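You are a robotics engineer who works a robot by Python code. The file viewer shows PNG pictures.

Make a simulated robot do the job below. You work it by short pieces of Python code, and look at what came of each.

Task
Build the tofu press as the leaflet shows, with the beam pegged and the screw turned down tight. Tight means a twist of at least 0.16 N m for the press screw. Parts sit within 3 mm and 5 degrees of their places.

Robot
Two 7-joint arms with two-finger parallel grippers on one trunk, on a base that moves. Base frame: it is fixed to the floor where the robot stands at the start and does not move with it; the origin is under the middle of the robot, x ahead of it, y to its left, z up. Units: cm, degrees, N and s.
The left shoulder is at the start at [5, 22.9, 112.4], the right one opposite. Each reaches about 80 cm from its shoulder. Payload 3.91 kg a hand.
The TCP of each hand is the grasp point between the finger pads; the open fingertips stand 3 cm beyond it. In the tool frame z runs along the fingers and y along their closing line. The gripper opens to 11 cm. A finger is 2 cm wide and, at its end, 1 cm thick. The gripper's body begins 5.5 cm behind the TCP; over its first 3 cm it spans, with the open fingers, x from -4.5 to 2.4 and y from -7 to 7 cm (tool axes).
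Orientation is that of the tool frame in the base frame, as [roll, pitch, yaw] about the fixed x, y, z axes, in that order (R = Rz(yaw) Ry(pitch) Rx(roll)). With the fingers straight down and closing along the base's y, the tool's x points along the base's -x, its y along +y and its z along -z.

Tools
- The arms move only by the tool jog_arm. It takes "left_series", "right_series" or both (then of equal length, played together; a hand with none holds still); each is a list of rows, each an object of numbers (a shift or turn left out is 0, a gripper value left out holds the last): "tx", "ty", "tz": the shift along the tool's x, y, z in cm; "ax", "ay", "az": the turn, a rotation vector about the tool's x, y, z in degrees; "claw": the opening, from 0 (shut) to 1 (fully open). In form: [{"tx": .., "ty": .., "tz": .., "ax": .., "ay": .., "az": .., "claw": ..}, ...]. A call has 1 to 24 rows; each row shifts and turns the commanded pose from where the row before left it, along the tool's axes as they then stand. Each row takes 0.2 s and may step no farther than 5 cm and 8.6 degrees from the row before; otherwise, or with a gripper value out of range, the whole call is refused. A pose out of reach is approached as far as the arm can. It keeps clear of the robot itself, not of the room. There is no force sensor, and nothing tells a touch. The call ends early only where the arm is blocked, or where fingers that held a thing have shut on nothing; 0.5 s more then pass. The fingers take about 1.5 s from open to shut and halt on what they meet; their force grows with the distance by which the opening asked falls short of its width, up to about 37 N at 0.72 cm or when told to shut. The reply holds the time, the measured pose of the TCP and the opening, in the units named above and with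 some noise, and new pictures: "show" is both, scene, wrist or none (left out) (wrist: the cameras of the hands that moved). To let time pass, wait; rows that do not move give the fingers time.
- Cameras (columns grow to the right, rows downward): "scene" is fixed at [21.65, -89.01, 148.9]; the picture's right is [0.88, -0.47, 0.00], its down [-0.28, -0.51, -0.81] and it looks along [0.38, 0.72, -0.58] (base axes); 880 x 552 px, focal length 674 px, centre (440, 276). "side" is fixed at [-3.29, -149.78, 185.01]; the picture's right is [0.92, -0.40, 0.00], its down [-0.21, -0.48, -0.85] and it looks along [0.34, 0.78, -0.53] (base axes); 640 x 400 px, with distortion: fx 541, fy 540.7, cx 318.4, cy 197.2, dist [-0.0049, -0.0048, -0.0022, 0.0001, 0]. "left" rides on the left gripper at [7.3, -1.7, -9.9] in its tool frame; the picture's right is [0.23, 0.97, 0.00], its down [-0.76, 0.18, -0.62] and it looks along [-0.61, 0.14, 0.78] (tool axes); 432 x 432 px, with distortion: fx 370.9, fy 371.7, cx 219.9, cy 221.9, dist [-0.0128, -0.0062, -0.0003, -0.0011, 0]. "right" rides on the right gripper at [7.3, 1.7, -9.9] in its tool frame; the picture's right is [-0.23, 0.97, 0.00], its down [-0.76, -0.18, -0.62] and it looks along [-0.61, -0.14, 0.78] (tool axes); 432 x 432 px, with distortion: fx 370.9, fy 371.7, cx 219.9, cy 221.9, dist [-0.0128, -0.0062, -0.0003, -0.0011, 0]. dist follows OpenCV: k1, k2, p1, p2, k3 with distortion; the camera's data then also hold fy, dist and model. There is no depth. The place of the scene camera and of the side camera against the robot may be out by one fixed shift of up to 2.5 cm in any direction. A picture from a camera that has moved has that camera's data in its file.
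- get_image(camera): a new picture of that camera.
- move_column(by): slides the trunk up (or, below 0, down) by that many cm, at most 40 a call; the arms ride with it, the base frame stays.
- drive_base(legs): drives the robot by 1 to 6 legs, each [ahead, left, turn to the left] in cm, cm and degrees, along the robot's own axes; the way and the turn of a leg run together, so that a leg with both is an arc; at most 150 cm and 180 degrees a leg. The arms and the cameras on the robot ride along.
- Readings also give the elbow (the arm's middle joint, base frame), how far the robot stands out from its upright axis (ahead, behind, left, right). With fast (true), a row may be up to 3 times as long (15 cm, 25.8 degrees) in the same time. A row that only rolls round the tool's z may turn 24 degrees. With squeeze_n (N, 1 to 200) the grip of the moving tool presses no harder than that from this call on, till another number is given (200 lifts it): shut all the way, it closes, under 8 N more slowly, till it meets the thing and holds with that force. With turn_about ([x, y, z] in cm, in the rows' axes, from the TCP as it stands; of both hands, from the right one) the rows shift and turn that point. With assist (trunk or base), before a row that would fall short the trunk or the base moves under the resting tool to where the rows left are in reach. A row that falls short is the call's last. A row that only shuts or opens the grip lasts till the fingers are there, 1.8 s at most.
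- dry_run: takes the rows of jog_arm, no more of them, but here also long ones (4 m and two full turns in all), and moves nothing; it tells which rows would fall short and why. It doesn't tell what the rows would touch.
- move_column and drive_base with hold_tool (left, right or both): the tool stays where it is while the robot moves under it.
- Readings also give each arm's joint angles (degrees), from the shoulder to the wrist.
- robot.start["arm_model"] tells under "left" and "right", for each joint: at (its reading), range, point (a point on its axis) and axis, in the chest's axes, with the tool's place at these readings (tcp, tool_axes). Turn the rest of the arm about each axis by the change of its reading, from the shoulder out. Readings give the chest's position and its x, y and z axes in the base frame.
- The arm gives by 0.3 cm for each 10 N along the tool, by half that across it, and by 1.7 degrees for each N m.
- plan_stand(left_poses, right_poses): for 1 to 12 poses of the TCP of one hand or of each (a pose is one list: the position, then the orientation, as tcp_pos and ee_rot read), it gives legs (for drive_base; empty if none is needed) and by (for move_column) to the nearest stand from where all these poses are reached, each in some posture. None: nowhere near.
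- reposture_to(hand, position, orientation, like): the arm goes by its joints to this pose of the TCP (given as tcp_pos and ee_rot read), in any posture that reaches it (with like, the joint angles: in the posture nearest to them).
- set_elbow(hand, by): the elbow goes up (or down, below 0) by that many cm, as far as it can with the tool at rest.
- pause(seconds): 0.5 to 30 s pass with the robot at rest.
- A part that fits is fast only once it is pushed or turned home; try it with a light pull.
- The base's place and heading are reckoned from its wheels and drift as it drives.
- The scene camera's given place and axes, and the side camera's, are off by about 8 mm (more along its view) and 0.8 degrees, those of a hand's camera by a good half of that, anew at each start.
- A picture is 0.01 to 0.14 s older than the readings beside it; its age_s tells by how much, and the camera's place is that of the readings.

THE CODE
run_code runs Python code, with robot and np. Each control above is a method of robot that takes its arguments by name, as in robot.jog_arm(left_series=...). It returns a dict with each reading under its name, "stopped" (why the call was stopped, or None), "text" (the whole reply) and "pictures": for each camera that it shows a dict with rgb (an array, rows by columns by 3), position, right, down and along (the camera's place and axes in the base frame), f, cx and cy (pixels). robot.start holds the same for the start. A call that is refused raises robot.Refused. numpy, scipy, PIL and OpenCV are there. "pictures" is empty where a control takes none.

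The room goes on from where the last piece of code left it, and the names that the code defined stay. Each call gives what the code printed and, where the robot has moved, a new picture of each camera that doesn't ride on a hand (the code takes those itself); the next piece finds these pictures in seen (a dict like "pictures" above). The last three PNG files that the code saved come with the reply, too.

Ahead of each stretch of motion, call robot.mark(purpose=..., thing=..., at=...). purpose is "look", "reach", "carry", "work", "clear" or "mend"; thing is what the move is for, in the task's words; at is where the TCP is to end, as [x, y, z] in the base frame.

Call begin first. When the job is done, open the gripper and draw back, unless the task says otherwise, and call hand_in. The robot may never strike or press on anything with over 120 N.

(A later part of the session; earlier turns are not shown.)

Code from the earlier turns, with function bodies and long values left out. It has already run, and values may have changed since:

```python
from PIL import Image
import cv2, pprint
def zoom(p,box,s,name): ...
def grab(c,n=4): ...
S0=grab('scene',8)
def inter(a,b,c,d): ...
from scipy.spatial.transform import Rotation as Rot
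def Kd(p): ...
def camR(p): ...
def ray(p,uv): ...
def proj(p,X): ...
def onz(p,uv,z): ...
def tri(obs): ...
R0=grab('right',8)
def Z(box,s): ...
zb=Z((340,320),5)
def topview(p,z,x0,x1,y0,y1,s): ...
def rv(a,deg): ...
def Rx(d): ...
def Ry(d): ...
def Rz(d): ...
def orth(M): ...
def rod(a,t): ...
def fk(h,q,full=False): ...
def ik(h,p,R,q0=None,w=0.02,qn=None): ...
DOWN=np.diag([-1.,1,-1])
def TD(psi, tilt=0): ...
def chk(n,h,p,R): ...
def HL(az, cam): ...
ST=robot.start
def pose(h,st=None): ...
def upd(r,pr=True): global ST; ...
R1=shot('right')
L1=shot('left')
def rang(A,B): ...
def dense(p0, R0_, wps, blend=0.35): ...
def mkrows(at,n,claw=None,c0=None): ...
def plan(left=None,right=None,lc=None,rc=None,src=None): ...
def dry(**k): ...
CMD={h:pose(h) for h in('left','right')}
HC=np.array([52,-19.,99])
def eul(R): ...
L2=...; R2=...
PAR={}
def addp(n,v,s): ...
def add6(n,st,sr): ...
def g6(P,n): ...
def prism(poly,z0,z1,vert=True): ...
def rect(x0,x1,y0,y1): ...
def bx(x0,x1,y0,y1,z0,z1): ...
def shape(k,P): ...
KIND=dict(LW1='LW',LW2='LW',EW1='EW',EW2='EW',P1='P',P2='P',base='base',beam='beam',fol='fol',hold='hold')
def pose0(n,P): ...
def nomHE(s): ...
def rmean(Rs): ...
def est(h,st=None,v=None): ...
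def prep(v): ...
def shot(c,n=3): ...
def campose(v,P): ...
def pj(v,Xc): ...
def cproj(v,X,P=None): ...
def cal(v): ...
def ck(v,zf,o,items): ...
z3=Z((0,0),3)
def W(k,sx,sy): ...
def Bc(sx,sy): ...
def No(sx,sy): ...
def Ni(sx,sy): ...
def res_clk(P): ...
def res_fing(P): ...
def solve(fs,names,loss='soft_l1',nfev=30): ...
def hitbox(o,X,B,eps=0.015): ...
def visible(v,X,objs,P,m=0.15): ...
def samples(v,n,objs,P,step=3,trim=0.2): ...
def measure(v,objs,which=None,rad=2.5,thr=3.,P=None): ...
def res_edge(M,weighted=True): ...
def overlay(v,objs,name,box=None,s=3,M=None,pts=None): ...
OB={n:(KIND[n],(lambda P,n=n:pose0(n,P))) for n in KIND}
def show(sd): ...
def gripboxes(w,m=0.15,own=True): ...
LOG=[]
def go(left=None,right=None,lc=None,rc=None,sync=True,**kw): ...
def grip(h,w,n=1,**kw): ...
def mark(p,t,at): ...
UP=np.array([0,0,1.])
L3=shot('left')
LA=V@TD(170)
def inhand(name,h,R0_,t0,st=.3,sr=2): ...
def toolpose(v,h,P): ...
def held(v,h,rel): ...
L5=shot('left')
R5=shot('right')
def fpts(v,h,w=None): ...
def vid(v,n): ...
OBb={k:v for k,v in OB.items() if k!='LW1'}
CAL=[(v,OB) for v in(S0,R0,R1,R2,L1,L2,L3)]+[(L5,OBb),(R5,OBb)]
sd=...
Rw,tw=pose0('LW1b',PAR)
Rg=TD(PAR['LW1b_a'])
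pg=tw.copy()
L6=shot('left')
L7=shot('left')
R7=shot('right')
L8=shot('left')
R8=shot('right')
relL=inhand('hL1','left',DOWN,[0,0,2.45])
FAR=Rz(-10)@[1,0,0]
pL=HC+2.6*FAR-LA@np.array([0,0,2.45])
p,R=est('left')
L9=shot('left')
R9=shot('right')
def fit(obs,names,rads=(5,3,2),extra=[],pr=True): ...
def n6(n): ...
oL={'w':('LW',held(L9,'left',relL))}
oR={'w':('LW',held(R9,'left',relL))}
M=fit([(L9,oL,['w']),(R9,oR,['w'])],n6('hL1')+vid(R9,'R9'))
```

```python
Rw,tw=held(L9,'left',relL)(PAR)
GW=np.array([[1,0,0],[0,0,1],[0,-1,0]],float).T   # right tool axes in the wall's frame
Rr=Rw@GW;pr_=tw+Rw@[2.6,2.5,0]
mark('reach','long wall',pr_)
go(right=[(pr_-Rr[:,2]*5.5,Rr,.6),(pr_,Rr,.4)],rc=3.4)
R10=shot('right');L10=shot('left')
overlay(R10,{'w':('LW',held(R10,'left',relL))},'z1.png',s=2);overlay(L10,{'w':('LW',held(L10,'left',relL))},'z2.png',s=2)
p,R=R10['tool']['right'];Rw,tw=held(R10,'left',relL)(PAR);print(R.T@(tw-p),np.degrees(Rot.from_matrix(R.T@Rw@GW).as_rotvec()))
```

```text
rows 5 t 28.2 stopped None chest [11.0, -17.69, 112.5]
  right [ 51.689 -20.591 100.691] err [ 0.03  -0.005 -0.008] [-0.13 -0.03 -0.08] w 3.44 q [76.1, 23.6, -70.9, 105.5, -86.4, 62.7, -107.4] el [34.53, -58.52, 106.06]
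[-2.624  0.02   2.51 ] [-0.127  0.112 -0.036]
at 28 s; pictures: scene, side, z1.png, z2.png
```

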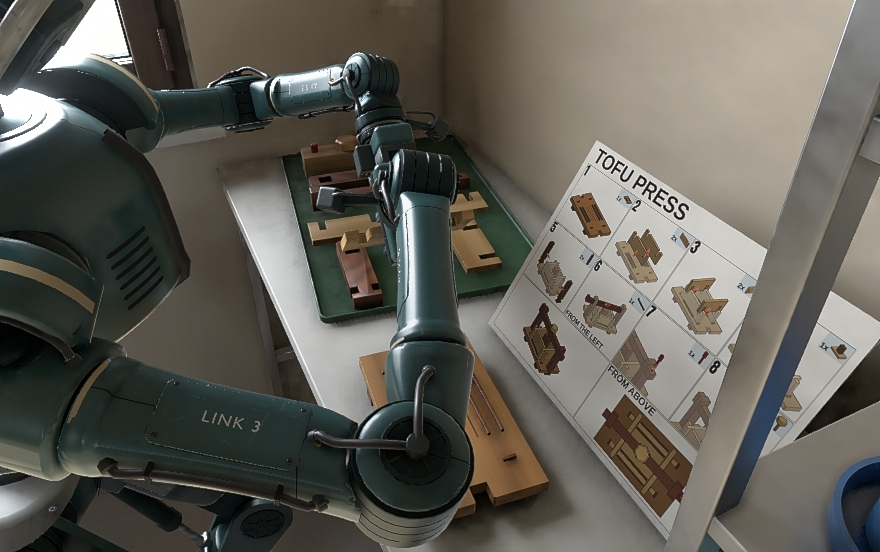

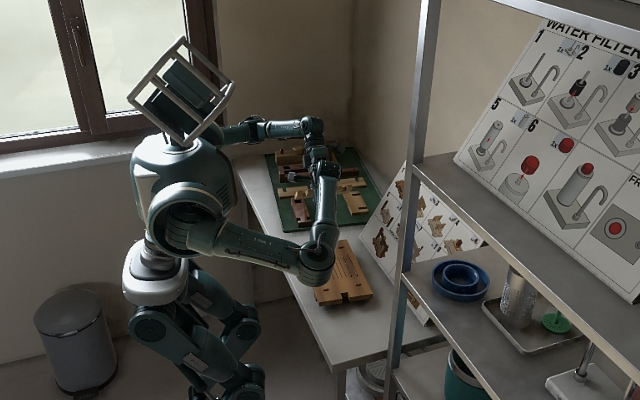

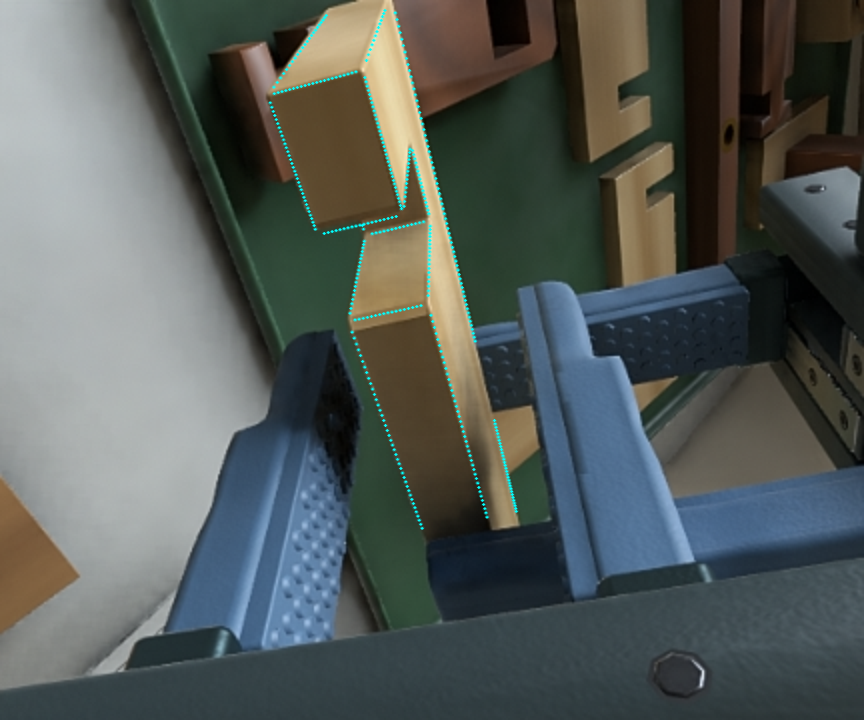

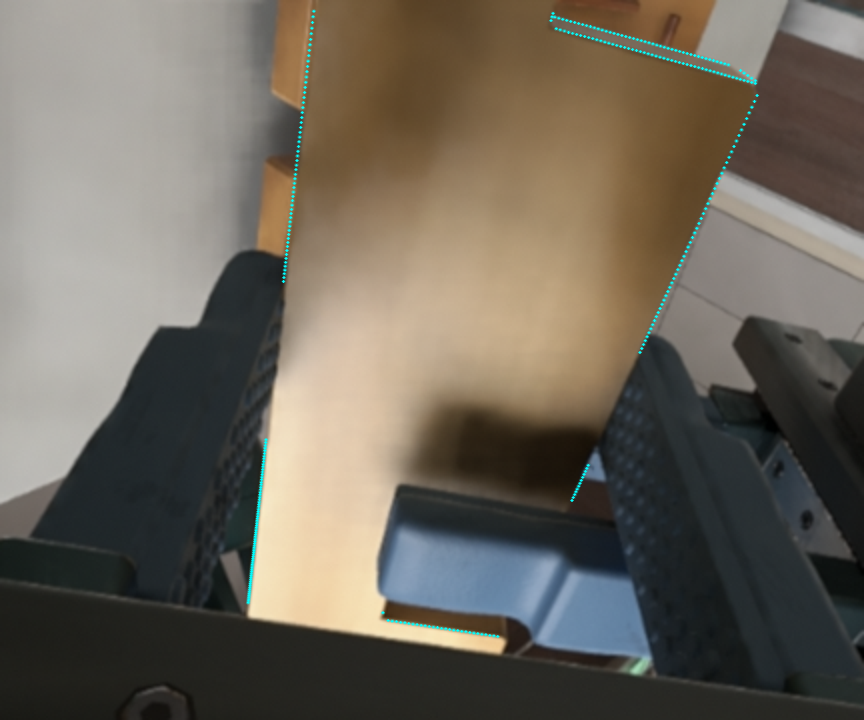

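```python
def BF(x,y,z,n='base'):
    R,t=pose0(n,PAR);return t+R@np.array([x,y,z],float)
def dwell(h,k): p,R=est(h);return (p,R,0.05/k)
grip('right',0)
assert 0.9<ST['right_width']<1.3
grip('left',8.2)
Rp=TD(270+PAR['base_a']);ph=BF(4.6,2.6,5.5+1.3)
pl_,Rl_=est('left');tw=pose0('LW2',PAR)[1];Rg=TD(180+PAR['LW2_a']);pg=np.r_[tw[:2],PAR['zt']+3.03]
Lw=[(pl_-Rl_[:,2]*5,Rl_,.6),(pg+UP*5,Rg,.6)]
Rw_=[dwell('right',2),(ph+UP*3,Rp),(ph,Rp,.4)]
r=dry(left=Lw,right=Rw_)
if 'every row is in reach' in r:
    mark('carry','long wall',ph)
    go(left=Lw,right=Rw_)
    R11=shot('right');L11=shot('left')
    relR=inhand('hR1','right',GW.T,[-2.62,0,2.5])
    oR={'w':('LW',held(R11,'right',relR)),'base':OB['base']}
    overlay(R11,oR,'z1.png');overlay(L11,OB,'z2.png',s=2)
```

```text
grip right t 28.9 None w 1.15 moved [ 0.    -0.009  0.001] [0.01 0.05 0.  ]
grip left t 29.7 None w 8.2 moved [-0.012 -0.036  0.073] [-0.05  0.   -0.06]
rows [16, 16]
every row is in reach
rows 16 t 33.4 stopped None chest [10.98, -17.69, 112.5]
  left [74.336  7.53  90.458] err [-0.051  0.173  0.024] [0.28 0.06 0.23] w 8.2 q [72.2, 50.9, -64.8, 67.6, -104.8, 96.1, 16.1] el [47.44, 19.92, 106.9]
  right [ 54.123 -36.826  92.04 ] err [-0.166 -0.01  -0.006] [ 0.19 -0.01  0.21] w 1.15 q [84.7, 25.5, -85.7, 94.0, -94.5, 92.2, -26.6] el [34.54, -59.47, 109.94]
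at 33 s; pictures: scene, side, z1.png, z2.png
```

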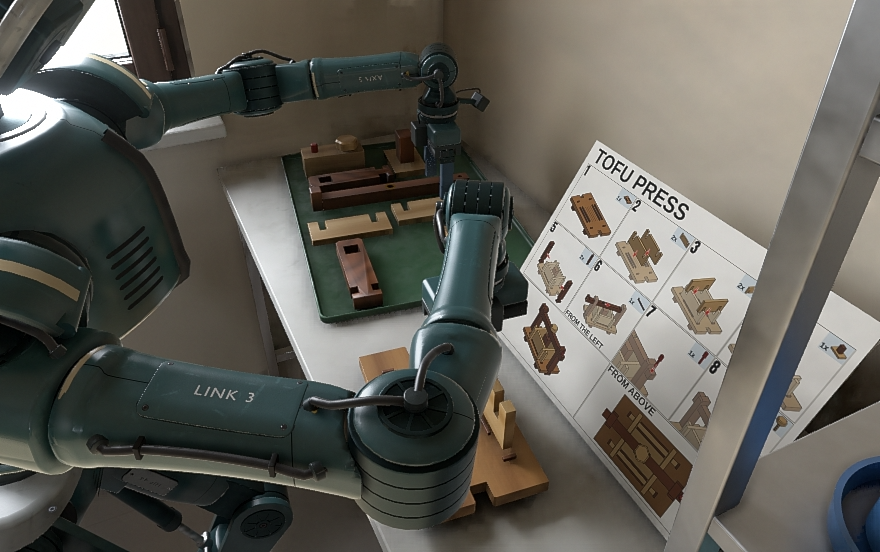

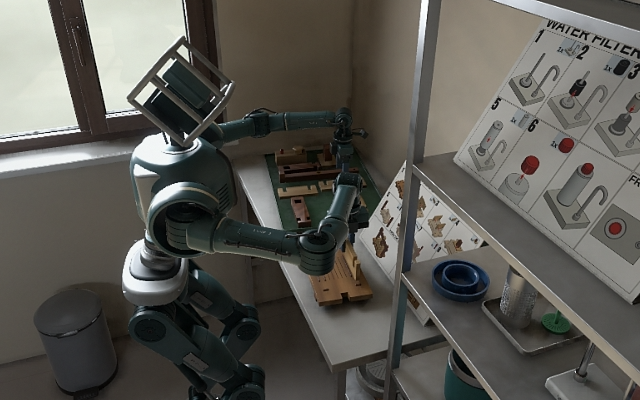

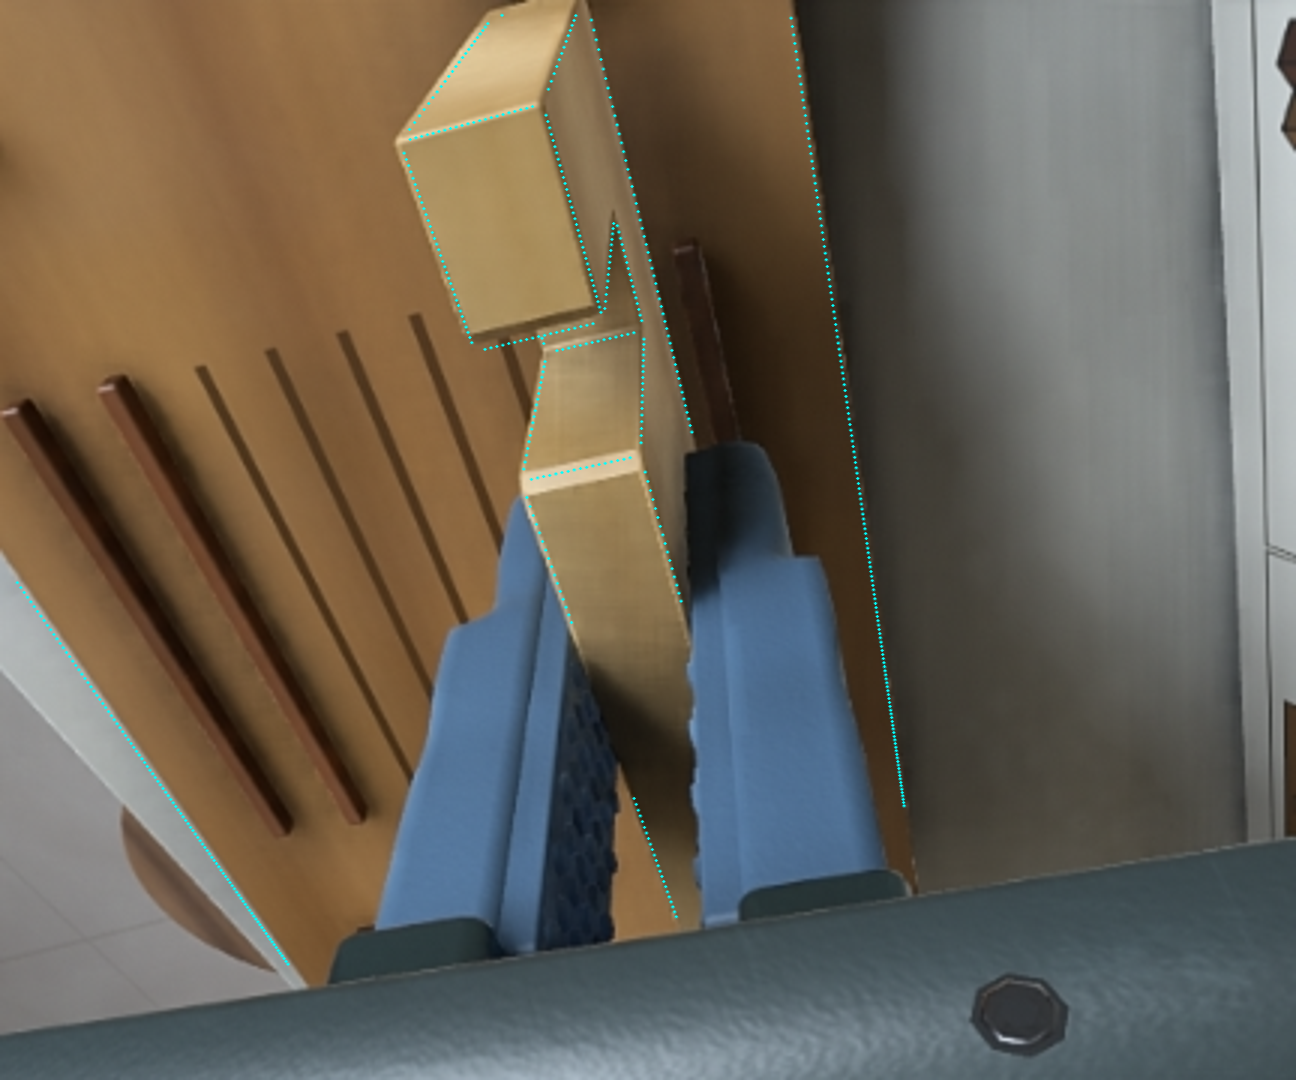

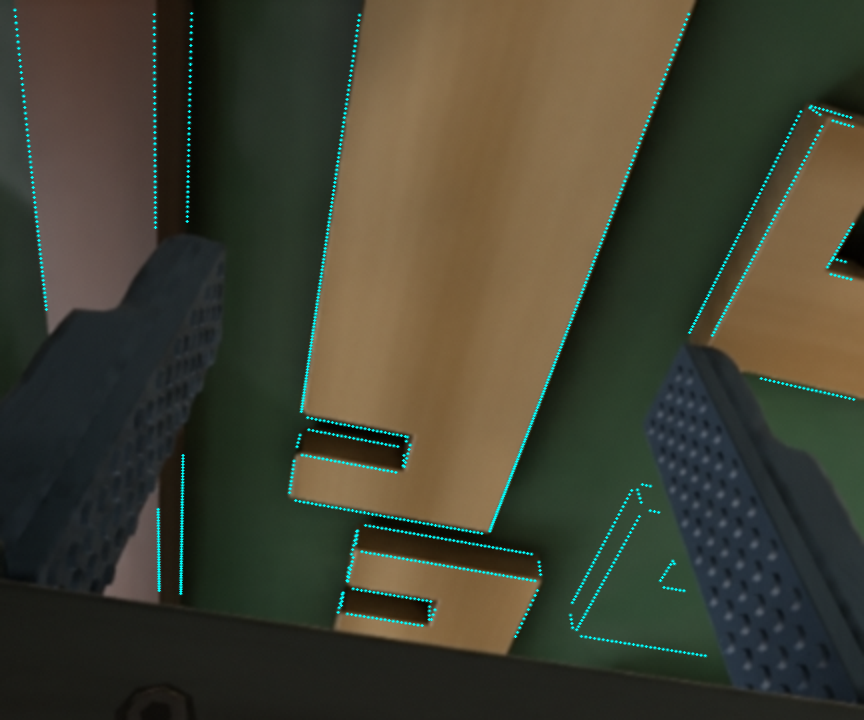

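```python
addp('dx',1.1,.2);addp('dy',4.9,.3)
z5=Z((140,0),5)
for i,(a,b) in enumerate([((532,635),(991,497)),((547,686),(998,552)),((561,735),(1005,604)),((575,782),(1011,655)),((589,827),(1018,705))]):
    ck(R1,z5,'base',[(f'({i-2}*dx,-dy,0)',*a),(f'({i-2}*dx,dy,0)',*b)])
for i,(b,a) in enumerate(zip([(369,351),(416,339),(460,328),(505,317),(551,305)],[(495,638),(545,625),(594,611),(641,600),(690,585)])):
    ck(S0,zb,'base',[(f'({i-2}*dx,-dy,0)',*a),(f'({i-2}*dx,dy,0)',*b)])
for rep in range(3):
  for i,b in enumerate([(201,367),(271,349),(343,332),(416,315)]): ck(R11,z3,'base',[(f'({i-2}*dx,dy,0)',*b)])
# chamfered slot mouths
_shape0=shape
addp('wc',.15,.05)
def shape(k,P):
    if k in('LW','EW'):
        L,a,b=(P['LL']/2,P['Ls1'],P['Ls2']) if k=='LW' else (P['EL']/2,P['Es1'],P['Es2']);h=P['WH']/2;t=P['WT']/2;d=h-P['sd'];c=P['wc']
        E=prism([(-L,-h),(L,-h),(L,h),(b+c,h),(b,h-c),(b,d),(a,d),(a,h-c),(a-c,h),(c-a,h),(-a,h-c),(-a,d),(-b,d),(-b,h-c),(-b-c,h),(-L,h)],-t,t)
        B=[bx(-L,L,-h,d,-t,t),bx(-a,a,-h,h-c,-t,t),bx(b,L,-h,h-c,-t,t),bx(-b,-L,-h,h-c,-t,t),bx(c-a,a-c,-h,h,-t,t),bx(b+c,L,-h,h,-t,t),bx(-b-c,-L,-h,h,-t,t)]
        return np.array(E,float),np.array(B,float)
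    return _shape0(k,P)
vid(R11,'R11');vid(L11,'L11');vid(R10,'R10');vid(L6,'L6')
OBc={k:v for k,v in OB.items() if k!='LW1'}
CAL+=[(R11,oR),(L11,OBc),(L6,OBb),(R10,dict(OBc,w=('LW',held(R10,'left',relL)))),(R9,dict(OBc,w=('LW',held(R9,'left',relL)))),(L8,{'w':('LW',held(L8,'left',relL))})]
for k,v in dict(WT=1.2,bw=15,bl=26,LL=17,EL=14,WH=6).items(): addp(k,v,.01)
for rad in(3,2):
    MC=sum([measure(v,o,rad=rad) for v,o in CAL],[])
    sd=solve([lambda P:res_clk(P)*.5,res_fing,res_edge(MC)],list(PAR),nfev=8)
show(sd)
print({k:round(v,3) for k,v in PAR.items() if k.startswith('vR11')})
def toB(v,uv,z):
    R,t=pose0('base',PAR);return (onz(cal(v),uv,t[2]+z)-t)@R
def btop(v,z,name,s=40,n='base'):
    R,t=pose0(n,PAR);xs=np.arange(9,-9,-1/s);ys=np.arange(15,-15,-1/s);Y,X=np.meshgrid(ys,xs)
    uv=cproj(v,np.stack([X,Y,np.full_like(X,z)],-1)@R.T+t).astype(np.float32)-.5
    im=cv2.remap(v['rgb'],uv[...,0],uv[...,1],cv2.INTER_CUBIC)
    for x in(4.6,-4.6): cv2.rectangle(im,(int((15-8.5)*s),int((9-x-.6)*s)),(int((15+8.5)*s),int((9-x+.6)*s)),(0,255,255),1)
    Image.fromarray(im).save(name)
btop(R1,0.3,'z1.png');overlay(R11,oR,'z2.png',M=MC)
S11=shot('scene');overlay(S11,{'w':('LW',held(R11,'right',relR)),'base':OB['base']},'z3.png',(460,360,570,520),7)
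```

```text
zt=82.39±0.03, zb=85.18±0.03, LL=17.01±0.01, EL=14.01±0.01, WH=6.01±0.00, WT=1.16±0.00, Ls1=5.46±0.00, Ls2=6.76±0.00, Es1=3.96±0.00, Es2=5.24±0.00, sd=3.04±0.00, bw=14.99±0.01, bl=25.98±0.01, bt=1.54±0.02, nw=2.09±0.01, nd=2.19±0.01, pw=4.39±0.01, pl=16.09±0.01, pt=2.18±0.01, pf=1.15±0.01, pn=2.78±0.01, pnw=1.99±0.01, ph1=11.80±0.01, ph2=14.25±0.01, phw=2.48±0.01, pch=0.48±0.01, Bw=2.41±0.01, Bh=2.39±0.01, Bt=15.51±0.11, Bs=13.16±0.10, Be=14.92±0.10, BH=4.05±0.05, Bp=13.90±0.16, fx=6.81±0.03, fy=10.68±0.02, ft=1.33±0.02, gx=2.90±0.02, gy=3.89±0.02, gh=7.08±0.02, hx=12.04±0.02, hy=5.05±0.02, hz=4.61±0.02, r1=3.60±0.30, r2=5.60±0.30, rw=0.40±0.30, rh=0.30±0.30, rl=5.20±0.30, sx=4.60±0.30, sw=1.00±0.30, sy=8.90±0.30, st=0.50±0.30, sh=0.40±0.30, fa=0.97±0.01, fz=2.92±0.03, fo=0.08±0.01, heL0=-0.57±0.01, heL1=-0.01±0.02, heL2=0.93±0.02, heL3=0.44±0.04, heL4=-0.31±0.04, heL5=-0.16±0.04, heR0=0.30±0.02, heR1=0.17±0.02, heR2=0.01±0.02, heR3=0.20±0.03, heR4=-0.13±0.03, heR5=0.24±0.04, scene0=-0.14±0.07, scene1=1.99±0.04, scene2=-2.34±0.09, scene3=-0.44±0.03, scene4=0.90±0.04, scene5=0.65±0.04, side0=-0.59±1.24, side1=0.51±1.00, side2=-0.08±1.60, side3=0.28±0.38, side4=0.03±0.40, side5=0.12±0.61, drift0=0.03±0.05, drift1=0.15±0.08, drift2=0.00±0.00, drift3=-0.00±0.00, drift4=0.00±0.00, drift5=-0.08±0.07, LW1_x=61.80±0.02, LW1_y=-5.86±0.01, LW1_a=-102.56±0.05, LW2_x=74.41±0.02, LW2_y=7.34±0.02, LW2_a=-12.62±0.06, EW1_x=72.93±0.02, EW1_y=-6.16±0.02, EW1_a=-102.77±0.05, EW2_x=57.18±0.02, EW2_y=8.91±0.02, EW2_a=-12.47±0.07, P1_x=51.15±0.01, P1_y=-12.30±0.01, P1_a=-12.44±0.04, P2_x=71.94±0.03, P2_y=22.84±0.03, P2_a=79.13±0.09, base_x=49.34±0.02, base_y=-38.61±0.02, base_a=-10.30±0.04, beam_x=68.71±0.10, beam_y=16.34±0.03, beam_a=-12.19±0.05, fol_x=77.35±0.03, fol_y=27.09±0.03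, fol_a=-12.39±0.20, hold_x=63.60±0.03, hold_y=32.18±0.03, hold_a=-12.43±0.11, hL1_0=0.02±0.01, hL1_1=0.00±0.01, hL1_2=-0.05±0.02, hL1_3=0.11±0.05, hL1_4=0.02±0.04, hL1_5=-0.14±0.05, LW1b_x=61.61±0.02, LW1b_y=-5.65±0.02, LW1b_a=-103.00±0.06, hR1_0=0.05±0.02, hR1_1=-0.02±0.02, hR1_2=0.07±0.03, hR1_3=-0.36±0.06, hR1_4=1.11±0.09, hR1_5=-0.08±0.06, dx=1.20±0.01, dy=4.82±0.03, wc=0.15±0.00
{'vR11_0': 0.016, 'vR11_1': -0.016, 'vR11_2': 0.019, 'vR11_3': -0.005, 'vR11_4': 0.002, 'vR11_5': 0.003}
at 33 s; pictures: z1.png, z2.png, z3.png
```

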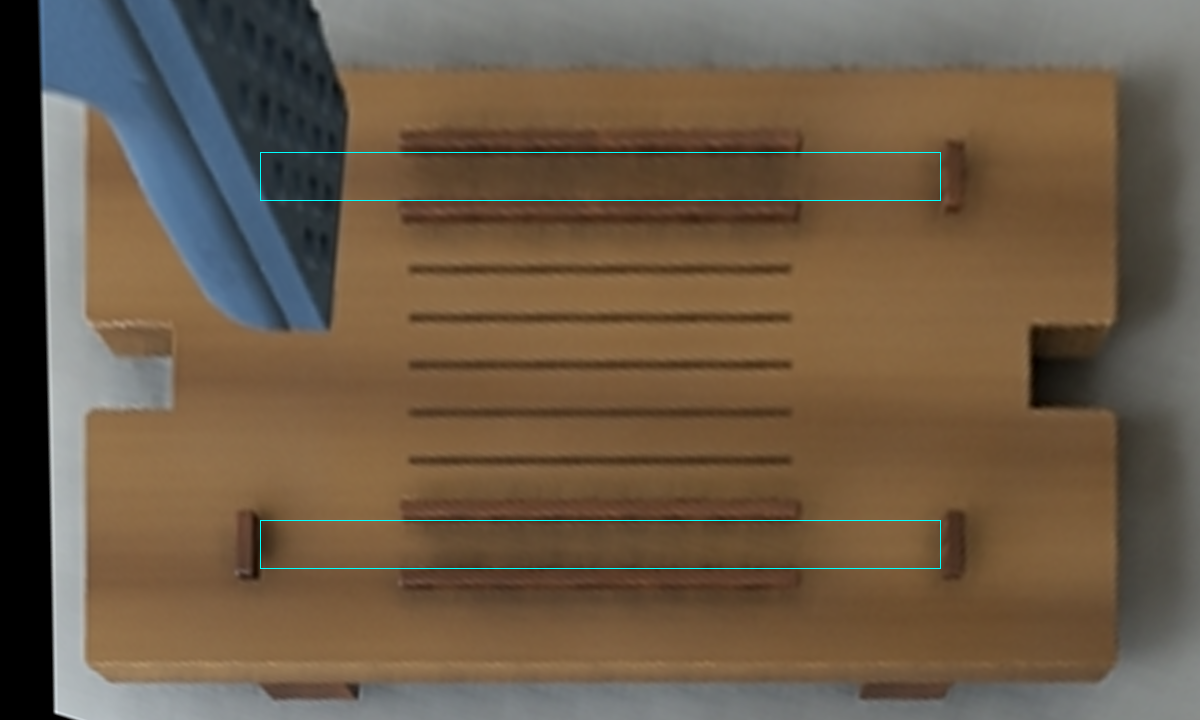

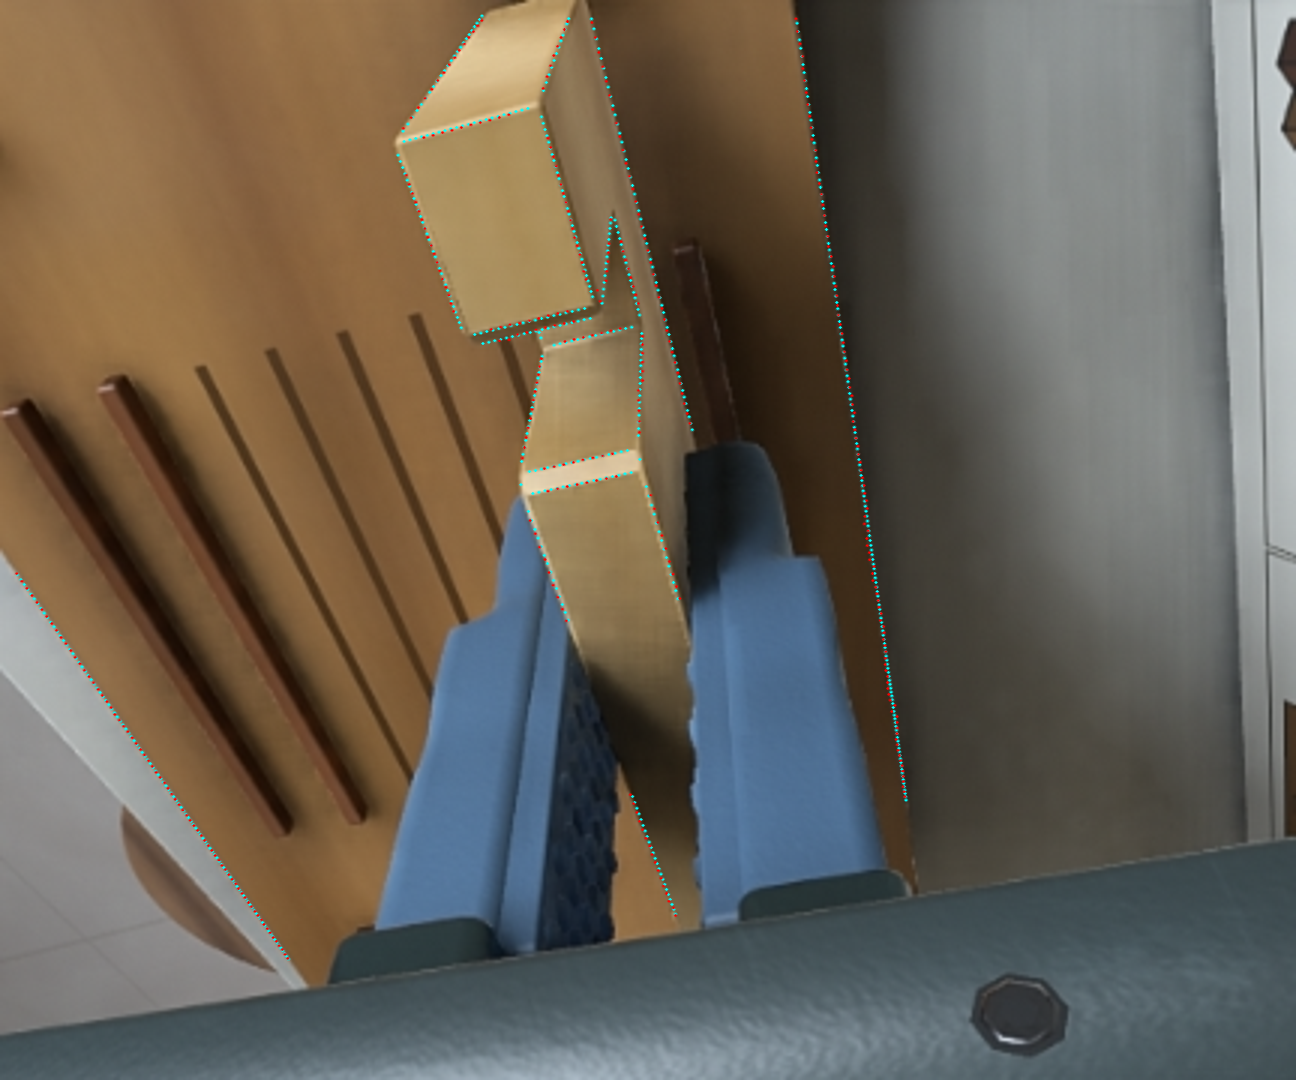

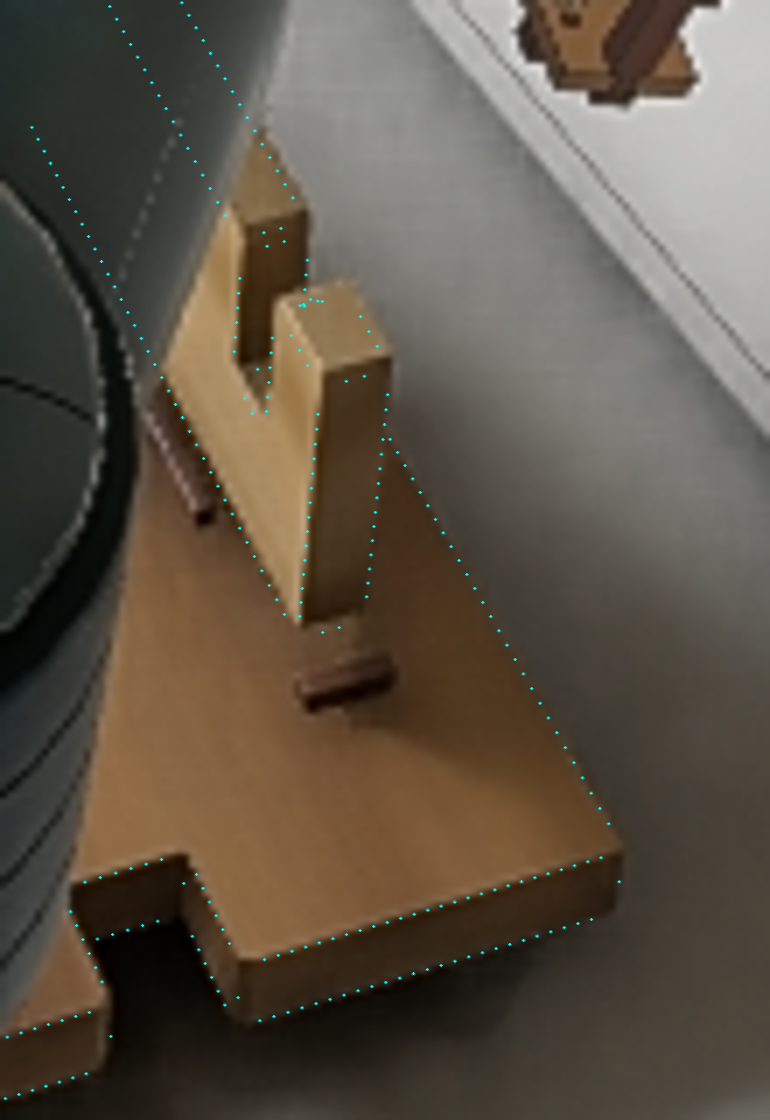

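```python
def tight(name,sig):
    for i,s in enumerate(sig): addp(f'{name}_{i}',0,s)
tight('hR1',[.03,.005,.02,.03,.1,.03])
S11['mask']=[[(0,0),(515,0),(505,375),(482,415),(478,480),(460,520),(0,552)]]
M=fit([(R11,oR,['w']),(S11,oR,['w'])],n6('hR1'),rads=(3,2))
def tool_for(rel,Ro,to):
    a,b=rel(PAR);R=Ro@a.T;return to-R@b,R
def BR(n='base'): return pose0(n,PAR)[0]
RLW=np.array([[0,1,0],[0,0,1],[1,0,0]],float).T
def inB(pf,Rn,n='base'):
    R,t=pf(PAR);Rb,tb=pose0(n,PAR);print('in base:',Rb.T@(t-tb),np.degrees(Rot.from_matrix(Rb.T@R@Rn.T).as_rotvec()).round(2))
inB(oR['w'][1],RLW)
pt_,Rt=tool_for(relR,BR()@RLW,BF(4.6,0,3))
mark('carry','long wall',pt_)
go(right=[(pt_+UP*.7,Rt,.1),(pt_-UP*.05,Rt,.06)])
R12=shot('right');S12=shot('scene');o={'w':('LW',held(R12,'right',relR)),'base':OB['base']};inB(o['w'][1],RLW)
overlay(R12,o,'z1.png');overlay(S12,o,'z3.png',(460,360,570,520),7)
```

```text
hR1_0=0.05±0.00, hR1_1=-0.01±0.00, hR1_2=-0.03±0.01, hR1_3=-0.11±0.04, hR1_4=0.61±0.07, hR1_5=-0.17±0.03
rms [('right', 'w', 215, 0.45), ('scene', 'w', 47, 0.39)]
in base: [4.44  0.048 4.415] [ 0.75 -0.11  0.31]
rows 5 t 34.6 stopped None chest [10.83, -17.77, 112.46]
  right [ 54.43  -36.841  91.05 ] err [0.075 0.034 0.482] [ 0.31  0.04 -0.09] w 1.15 q [83.9, 24.7, -86.4, 92.5, -95.4, 91.7, -26.9] el [34.89, -59.41, 109.54]
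in base: [4.715 0.095 3.451] [ 0.28  0.11 -0.1 ]
at 35 s; pictures: scene, side, z1.png, z3.png
```

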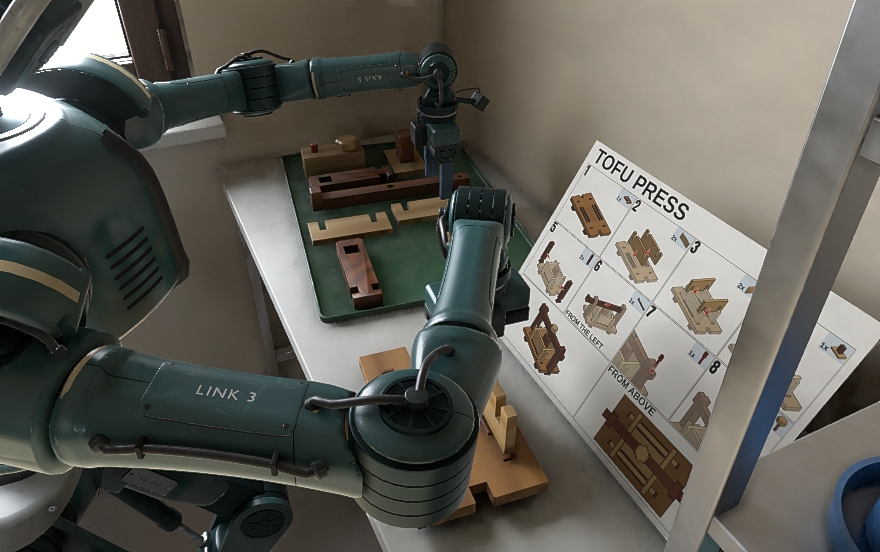

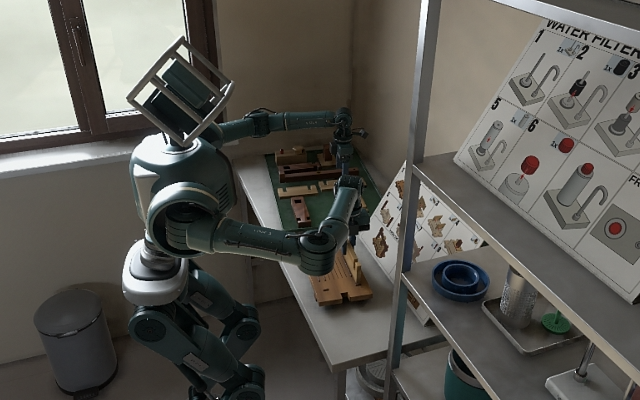

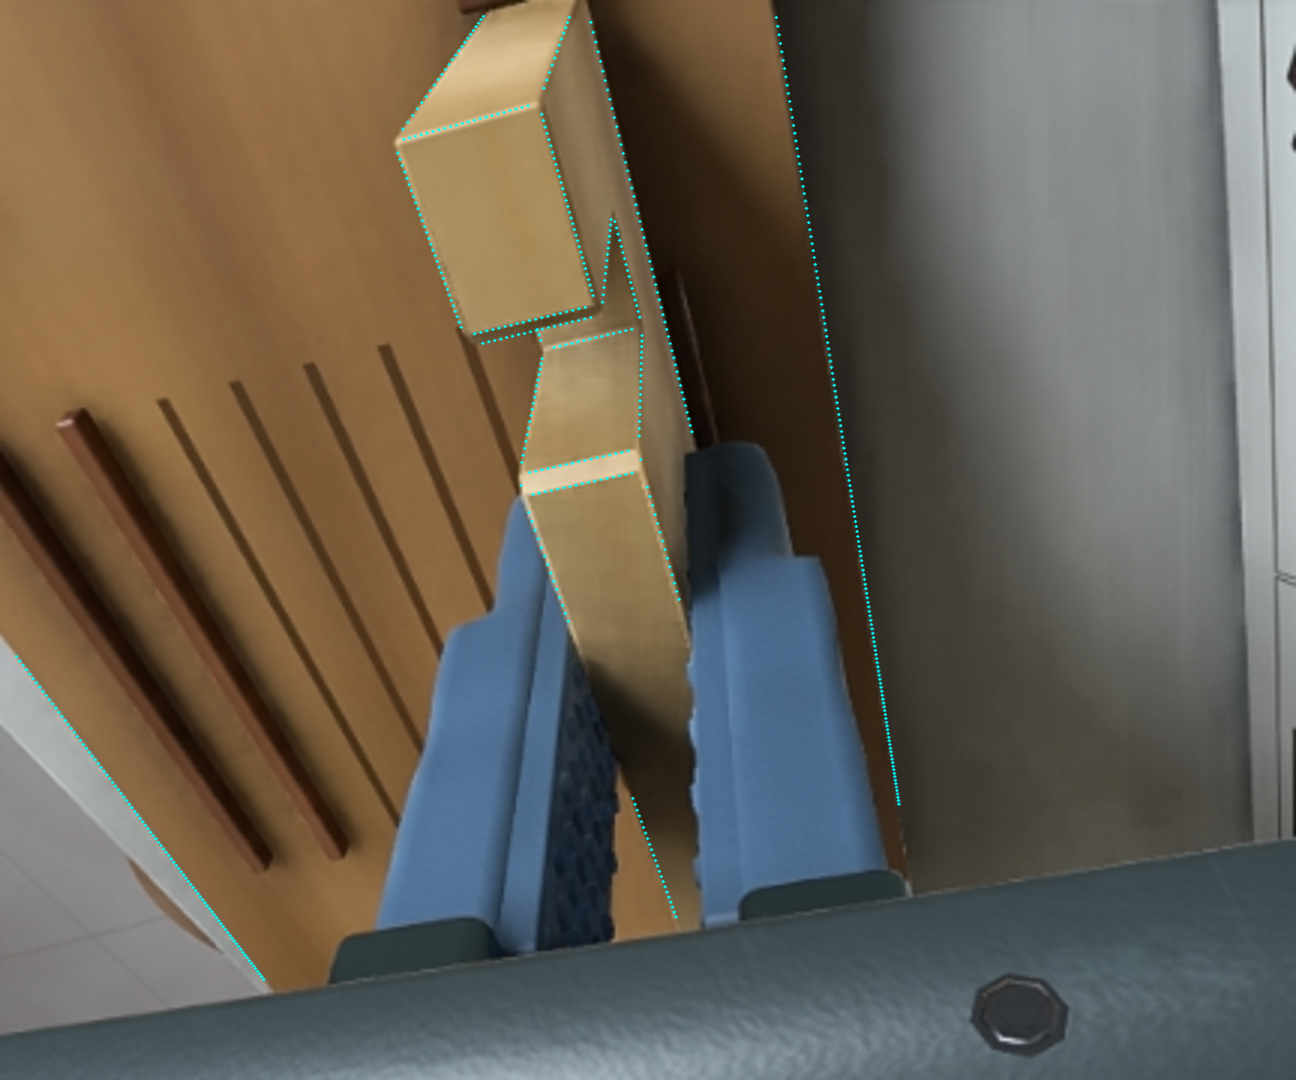

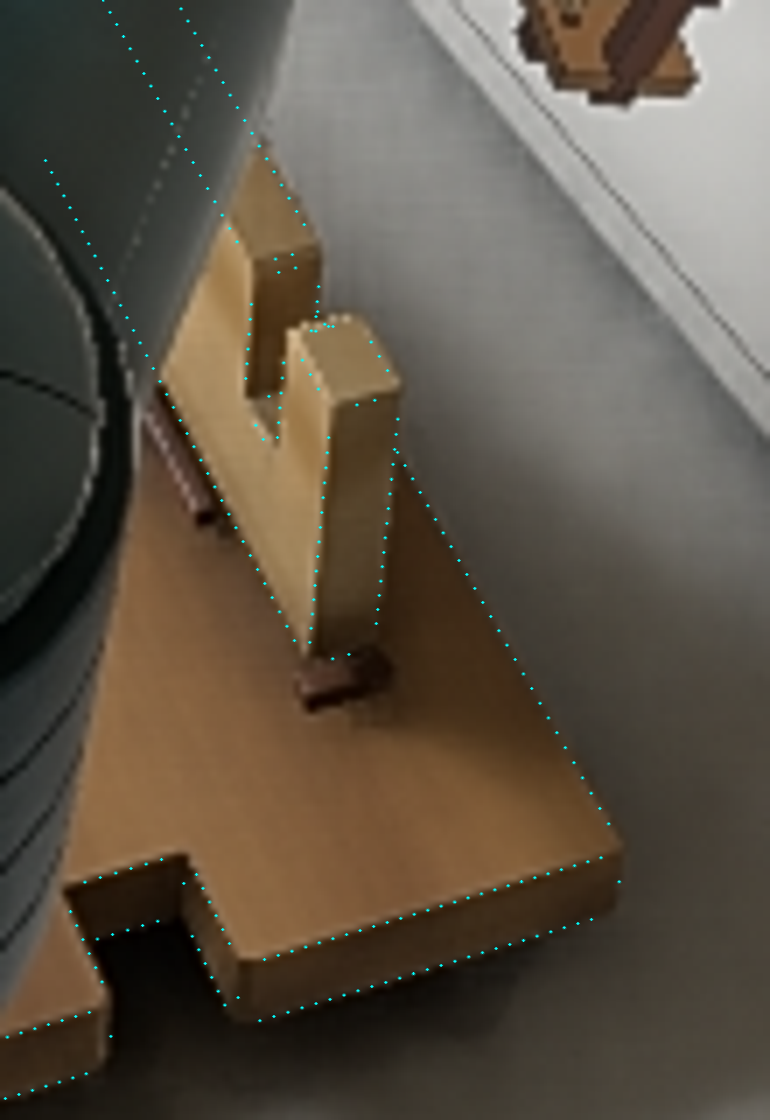

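```python
for k,v,s in(('rg',.65,.1),('rw',.4,.1),('rh',.4,.1),('rl',5,.1),('sx',4.6,.03),('sw',.8,.1),('sy',8.6,.1),('st',.4,.1),('dw',.09,.05)): addp(k,v,s)
_shape1=shape
def shape(k,P):
    E,B=_shape1(k,P)
    if k=='base':
        E2=[];B2=[]
        for s in(1,-1):
            c=s*P['sx']
            for u in(1,-1):
                a=(c+u*P['rg'],c+u*(P['rg']+P['rw']),-P['rl'],P['rl']);b=(c-P['sw'],c+P['sw'],u*P['sy'],u*(P['sy']+P['st']))
                for q in(a,b): E2+=prism(rect(*q),0,P['rh'],False);B2.append(bx(*q,-.1,P['rh']))
        for i in range(-2,3): E2+=prism(rect(i*P['dx']-P['dw'],i*P['dx']+P['dw'],-P['dy'],P['dy']),0,0.02,False)[::2]
        E=np.r_[E,np.array(E2,float)];B=np.r_[B,np.array(B2,float)]
    return E,B
vid(R12,'R12');o12=o
for rep in range(3):
  for i,b in enumerate([(162,399),(235,382),(309,364),(384,346)]): ck(R12,z3,'base',[(f'({i-2}*dx,dy,0)',*b)])
ob={'base':OB['base']}
M=fit([(R11,oR,['base']),(R12,o12,['base']),(R1,ob,None),(R2,ob,None),(R5,ob,None)],['rg','rw','rh','rl','sx','sw','sy','st','dw','dx','dy','base_x','base_y','base_a','zb']+n6('vR12')+n6('vR11')+n6('vR1')+n6('vR2')+n6('vR5'),rads=(3,2,2),extra=[lambda P:res_clk(P)*.5])
print([round(PAR[k],3) for k in n6('vR12')])
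inB(oR['w'][1],RLW);inB(o12['w'][1],RLW)
overlay(R12,o12,'z1.png',(0,0,320,300),4,M=M)
for l in LOG: print(l[0],'e0',l[2][0]-l[1][0],'move',l[3][0]-l[2][0],'e1',l[4][0]-l[3][0])
```

```text
rg=0.70±0.00, rw=0.29±0.01, rh=0.49±0.01, rl=5.00±0.10, sx=4.61±0.01, sw=0.80±0.10, sy=8.69±0.02, st=0.33±0.02, dw=0.10±0.00, dx=1.20±0.00, dy=4.81±0.02, base_x=49.36±0.02, base_y=-38.57±0.02, base_a=-10.32±0.04, zb=85.17±0.02
rms [('right', 'base', 755, 0.23), ('right', 'base', 749, 0.27), ('right', 'base', 342, 0.49), ('right', 'base', 119, 0.37), ('right', 'base', 120, 0.38)]
[0.04, -0.004, 0.016, -0.027, 0.006, 0.03]
in base: [4.452 0.035 4.414] [ 0.74 -0.1   0.31]
in base: [4.751 0.066 3.48 ] [ 0.25  0.11 -0.04]
left e0 [ 0.135 -0.086  0.042] move [ -0.486  -5.811 -14.446] e1 [-0.139  0.044 -0.049]
left e0 [-0.199  0.163 -0.043] move [ -6.983 -15.011  15.251] e1 [ 5.839 12.7   -7.655]
left e0 [0. 0. 0.] move [ 0.476 -0.571 -7.714] e1 [0.064 0.001 0.006]
left e0 [ 0.066 -0.026  0.051] move [0. 0. 4.] e1 [ 0.06   0.009 -0.069]
left e0 [ 0.06   0.009 -0.069] move [ -6.846 -12.113  11.316] e1 [-0.048  0.055 -0.114]
right e0 [ 0.171 -0.248 -0.198] move [ 0.961  7.019 -6.589] e1 [ 0.03  -0.005 -0.008]
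left e0 [-0.064  0.019 -0.056] move [ 19.591  25.083 -10.243] e1 [-0.051  0.173  0.024]
right e0 [ 0.006 -0.021 -0.098] move [  2.624 -16.209  -8.555] e1 [-0.166 -0.01  -0.006]
right e0 [-0.166 -0.01  -0.006] move [ 0.232 -0.049 -1.472] e1 [0.075 0.034 0.482]
at 35 s; pictures: z1.png
```

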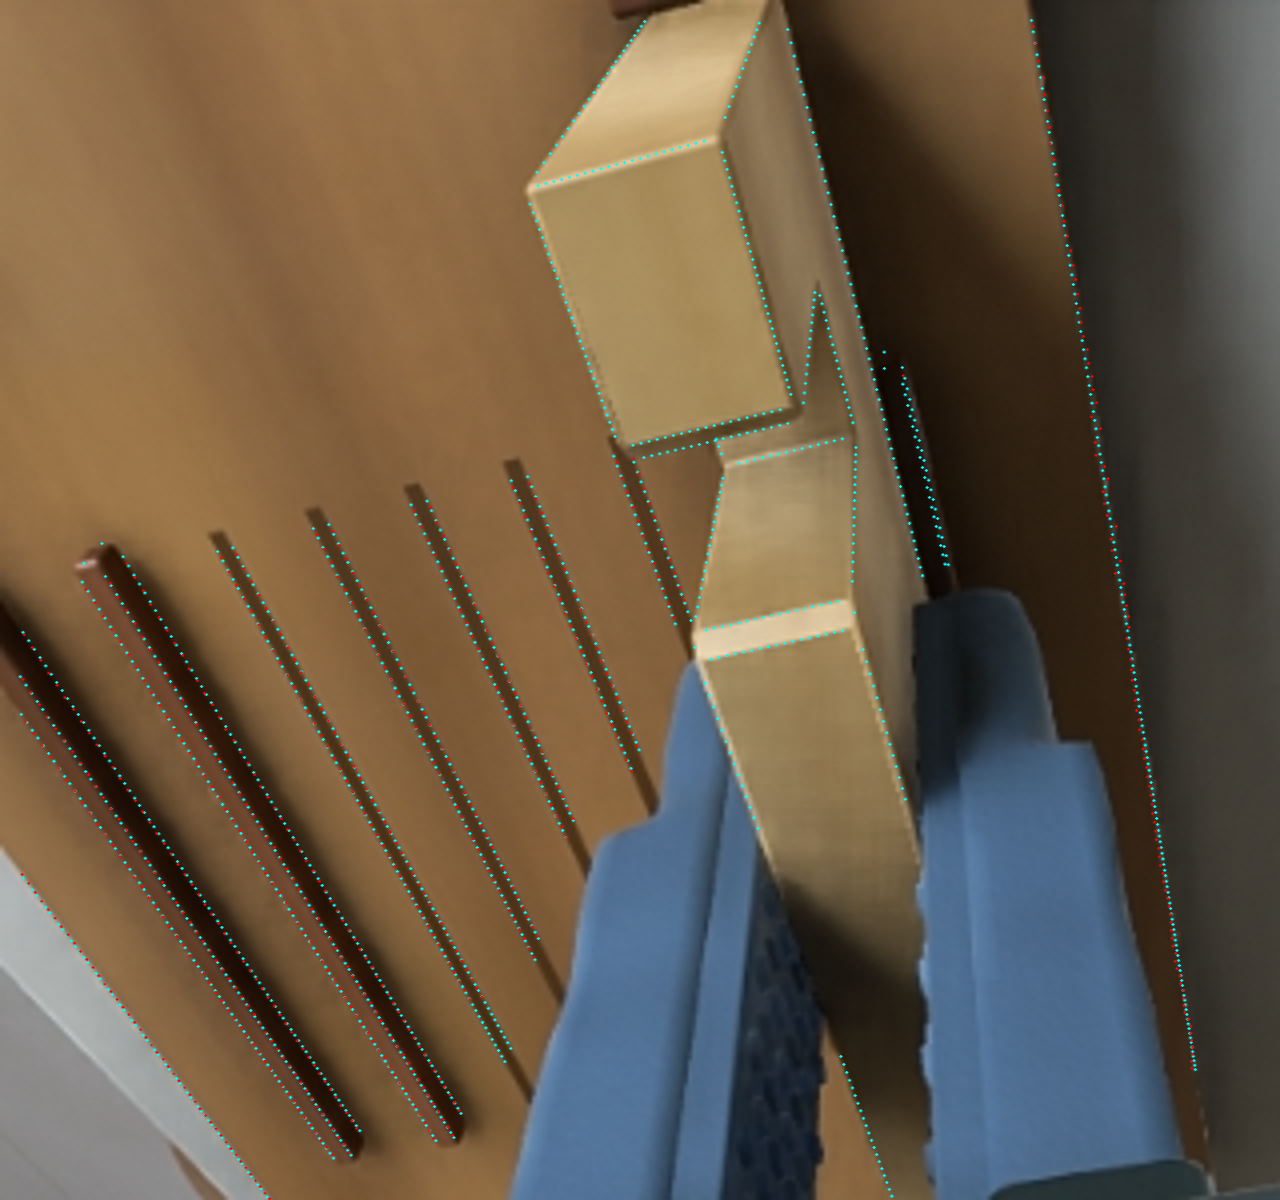

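```python
def nudge(h,steps,**kw):
    p,R=CMD[h];w=[]
    for d,s,*r in steps:
        p=p+np.array(d,float)
        if r: R=r[0]@R
        w.append((p,R,s))
    return go(**{h:w},sync=False,**kw)
NV=[100]
def look(h,objs_fn,which,rads=(4,2.5,2),pr=True,st=.06,sr=.08):
    v=shot(h);NV[0]+=1;v['id']=f'v{NV[0]}';add6(v['id']+'_',st,sr);o=objs_fn(v)
    M=fit([(v,o,which)],n6(v['id']),rads=rads,pr=pr);print('view corr',[round(PAR[k],3) for k in n6(v['id'])]);return v,o,M
mark('mend','long wall',pt_)
nudge('right',[(UP*.55,.1),(BR()@[-.15,-.05,0],.04)])
R13,o,M=look('right',lambda v:{'w':('LW',held(v,'right',relR)),'base':OB['base']},['base']);inB(o['w'][1],RLW)
```

```text
rows 3 t 35.4 stopped None chest [10.94, -17.77, 112.41]
  right [ 54.399 -36.819  91.124] err [0.201 0.078 0.007] [ 0.17  0.05 -0.14] w 1.15 q [84.0, 24.8, -86.4, 92.9, -95.4, 91.8, -26.5] el [34.93, -59.34, 109.57]

rms [('right', 'base', 747, 0.28)]
view corr [0.021, -0.004, 0.004, -0.119, 0.017, 0.044]
in base: [4.685 0.081 3.498] [ 0.05  0.05 -0.08]
at 35 s; pictures: scene, side
```

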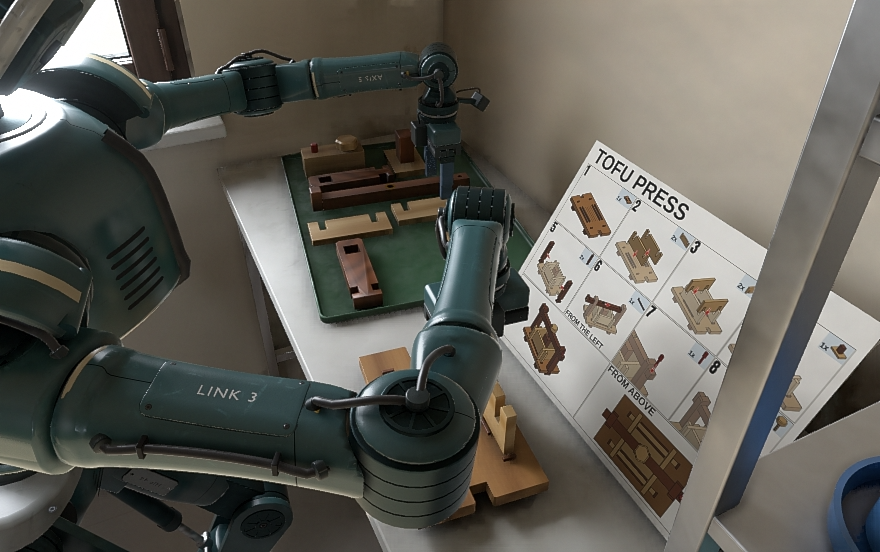

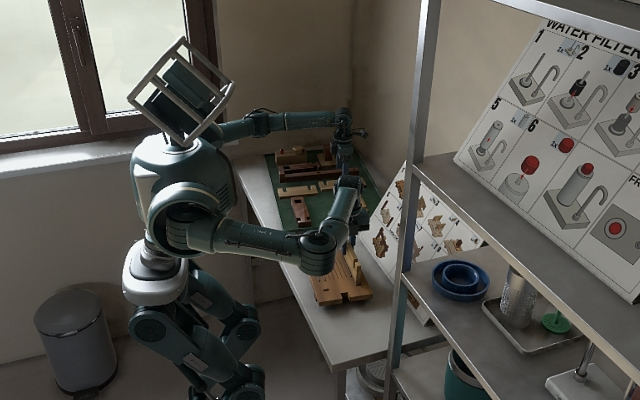

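```python
mark('carry','long wall',pt_)
nudge('right',[(BR()@[-.1,-.06,0],.03),(-UP*.25,.04)])
fR=lambda v:{'w':('LW',held(v,'right',relR)),'base':OB['base']}
R13,o,M=look('right',fR,['base']);inB(o['w'][1],RLW)
```

```text
rows 4 t 36.3 stopped None chest [10.94, -17.78, 112.43]
  right [ 54.203 -36.856  91.059] err [0.114 0.082 0.192] [ 0.11  0.13 -0.13] w 1.15 q [84.9, 25.1, -87.6, 93.3, -94.6, 91.0, -26.3] el [34.81, -59.54, 109.92]

rms [('right', 'base', 758, 0.31)]
view corr [0.031, -0.005, 0.033, -0.065, 0.028, -0.037]
in base: [4.527 0.009 3.491] [ 0.03  0.16 -0.12]
at 36 s; pictures: scene, side
```

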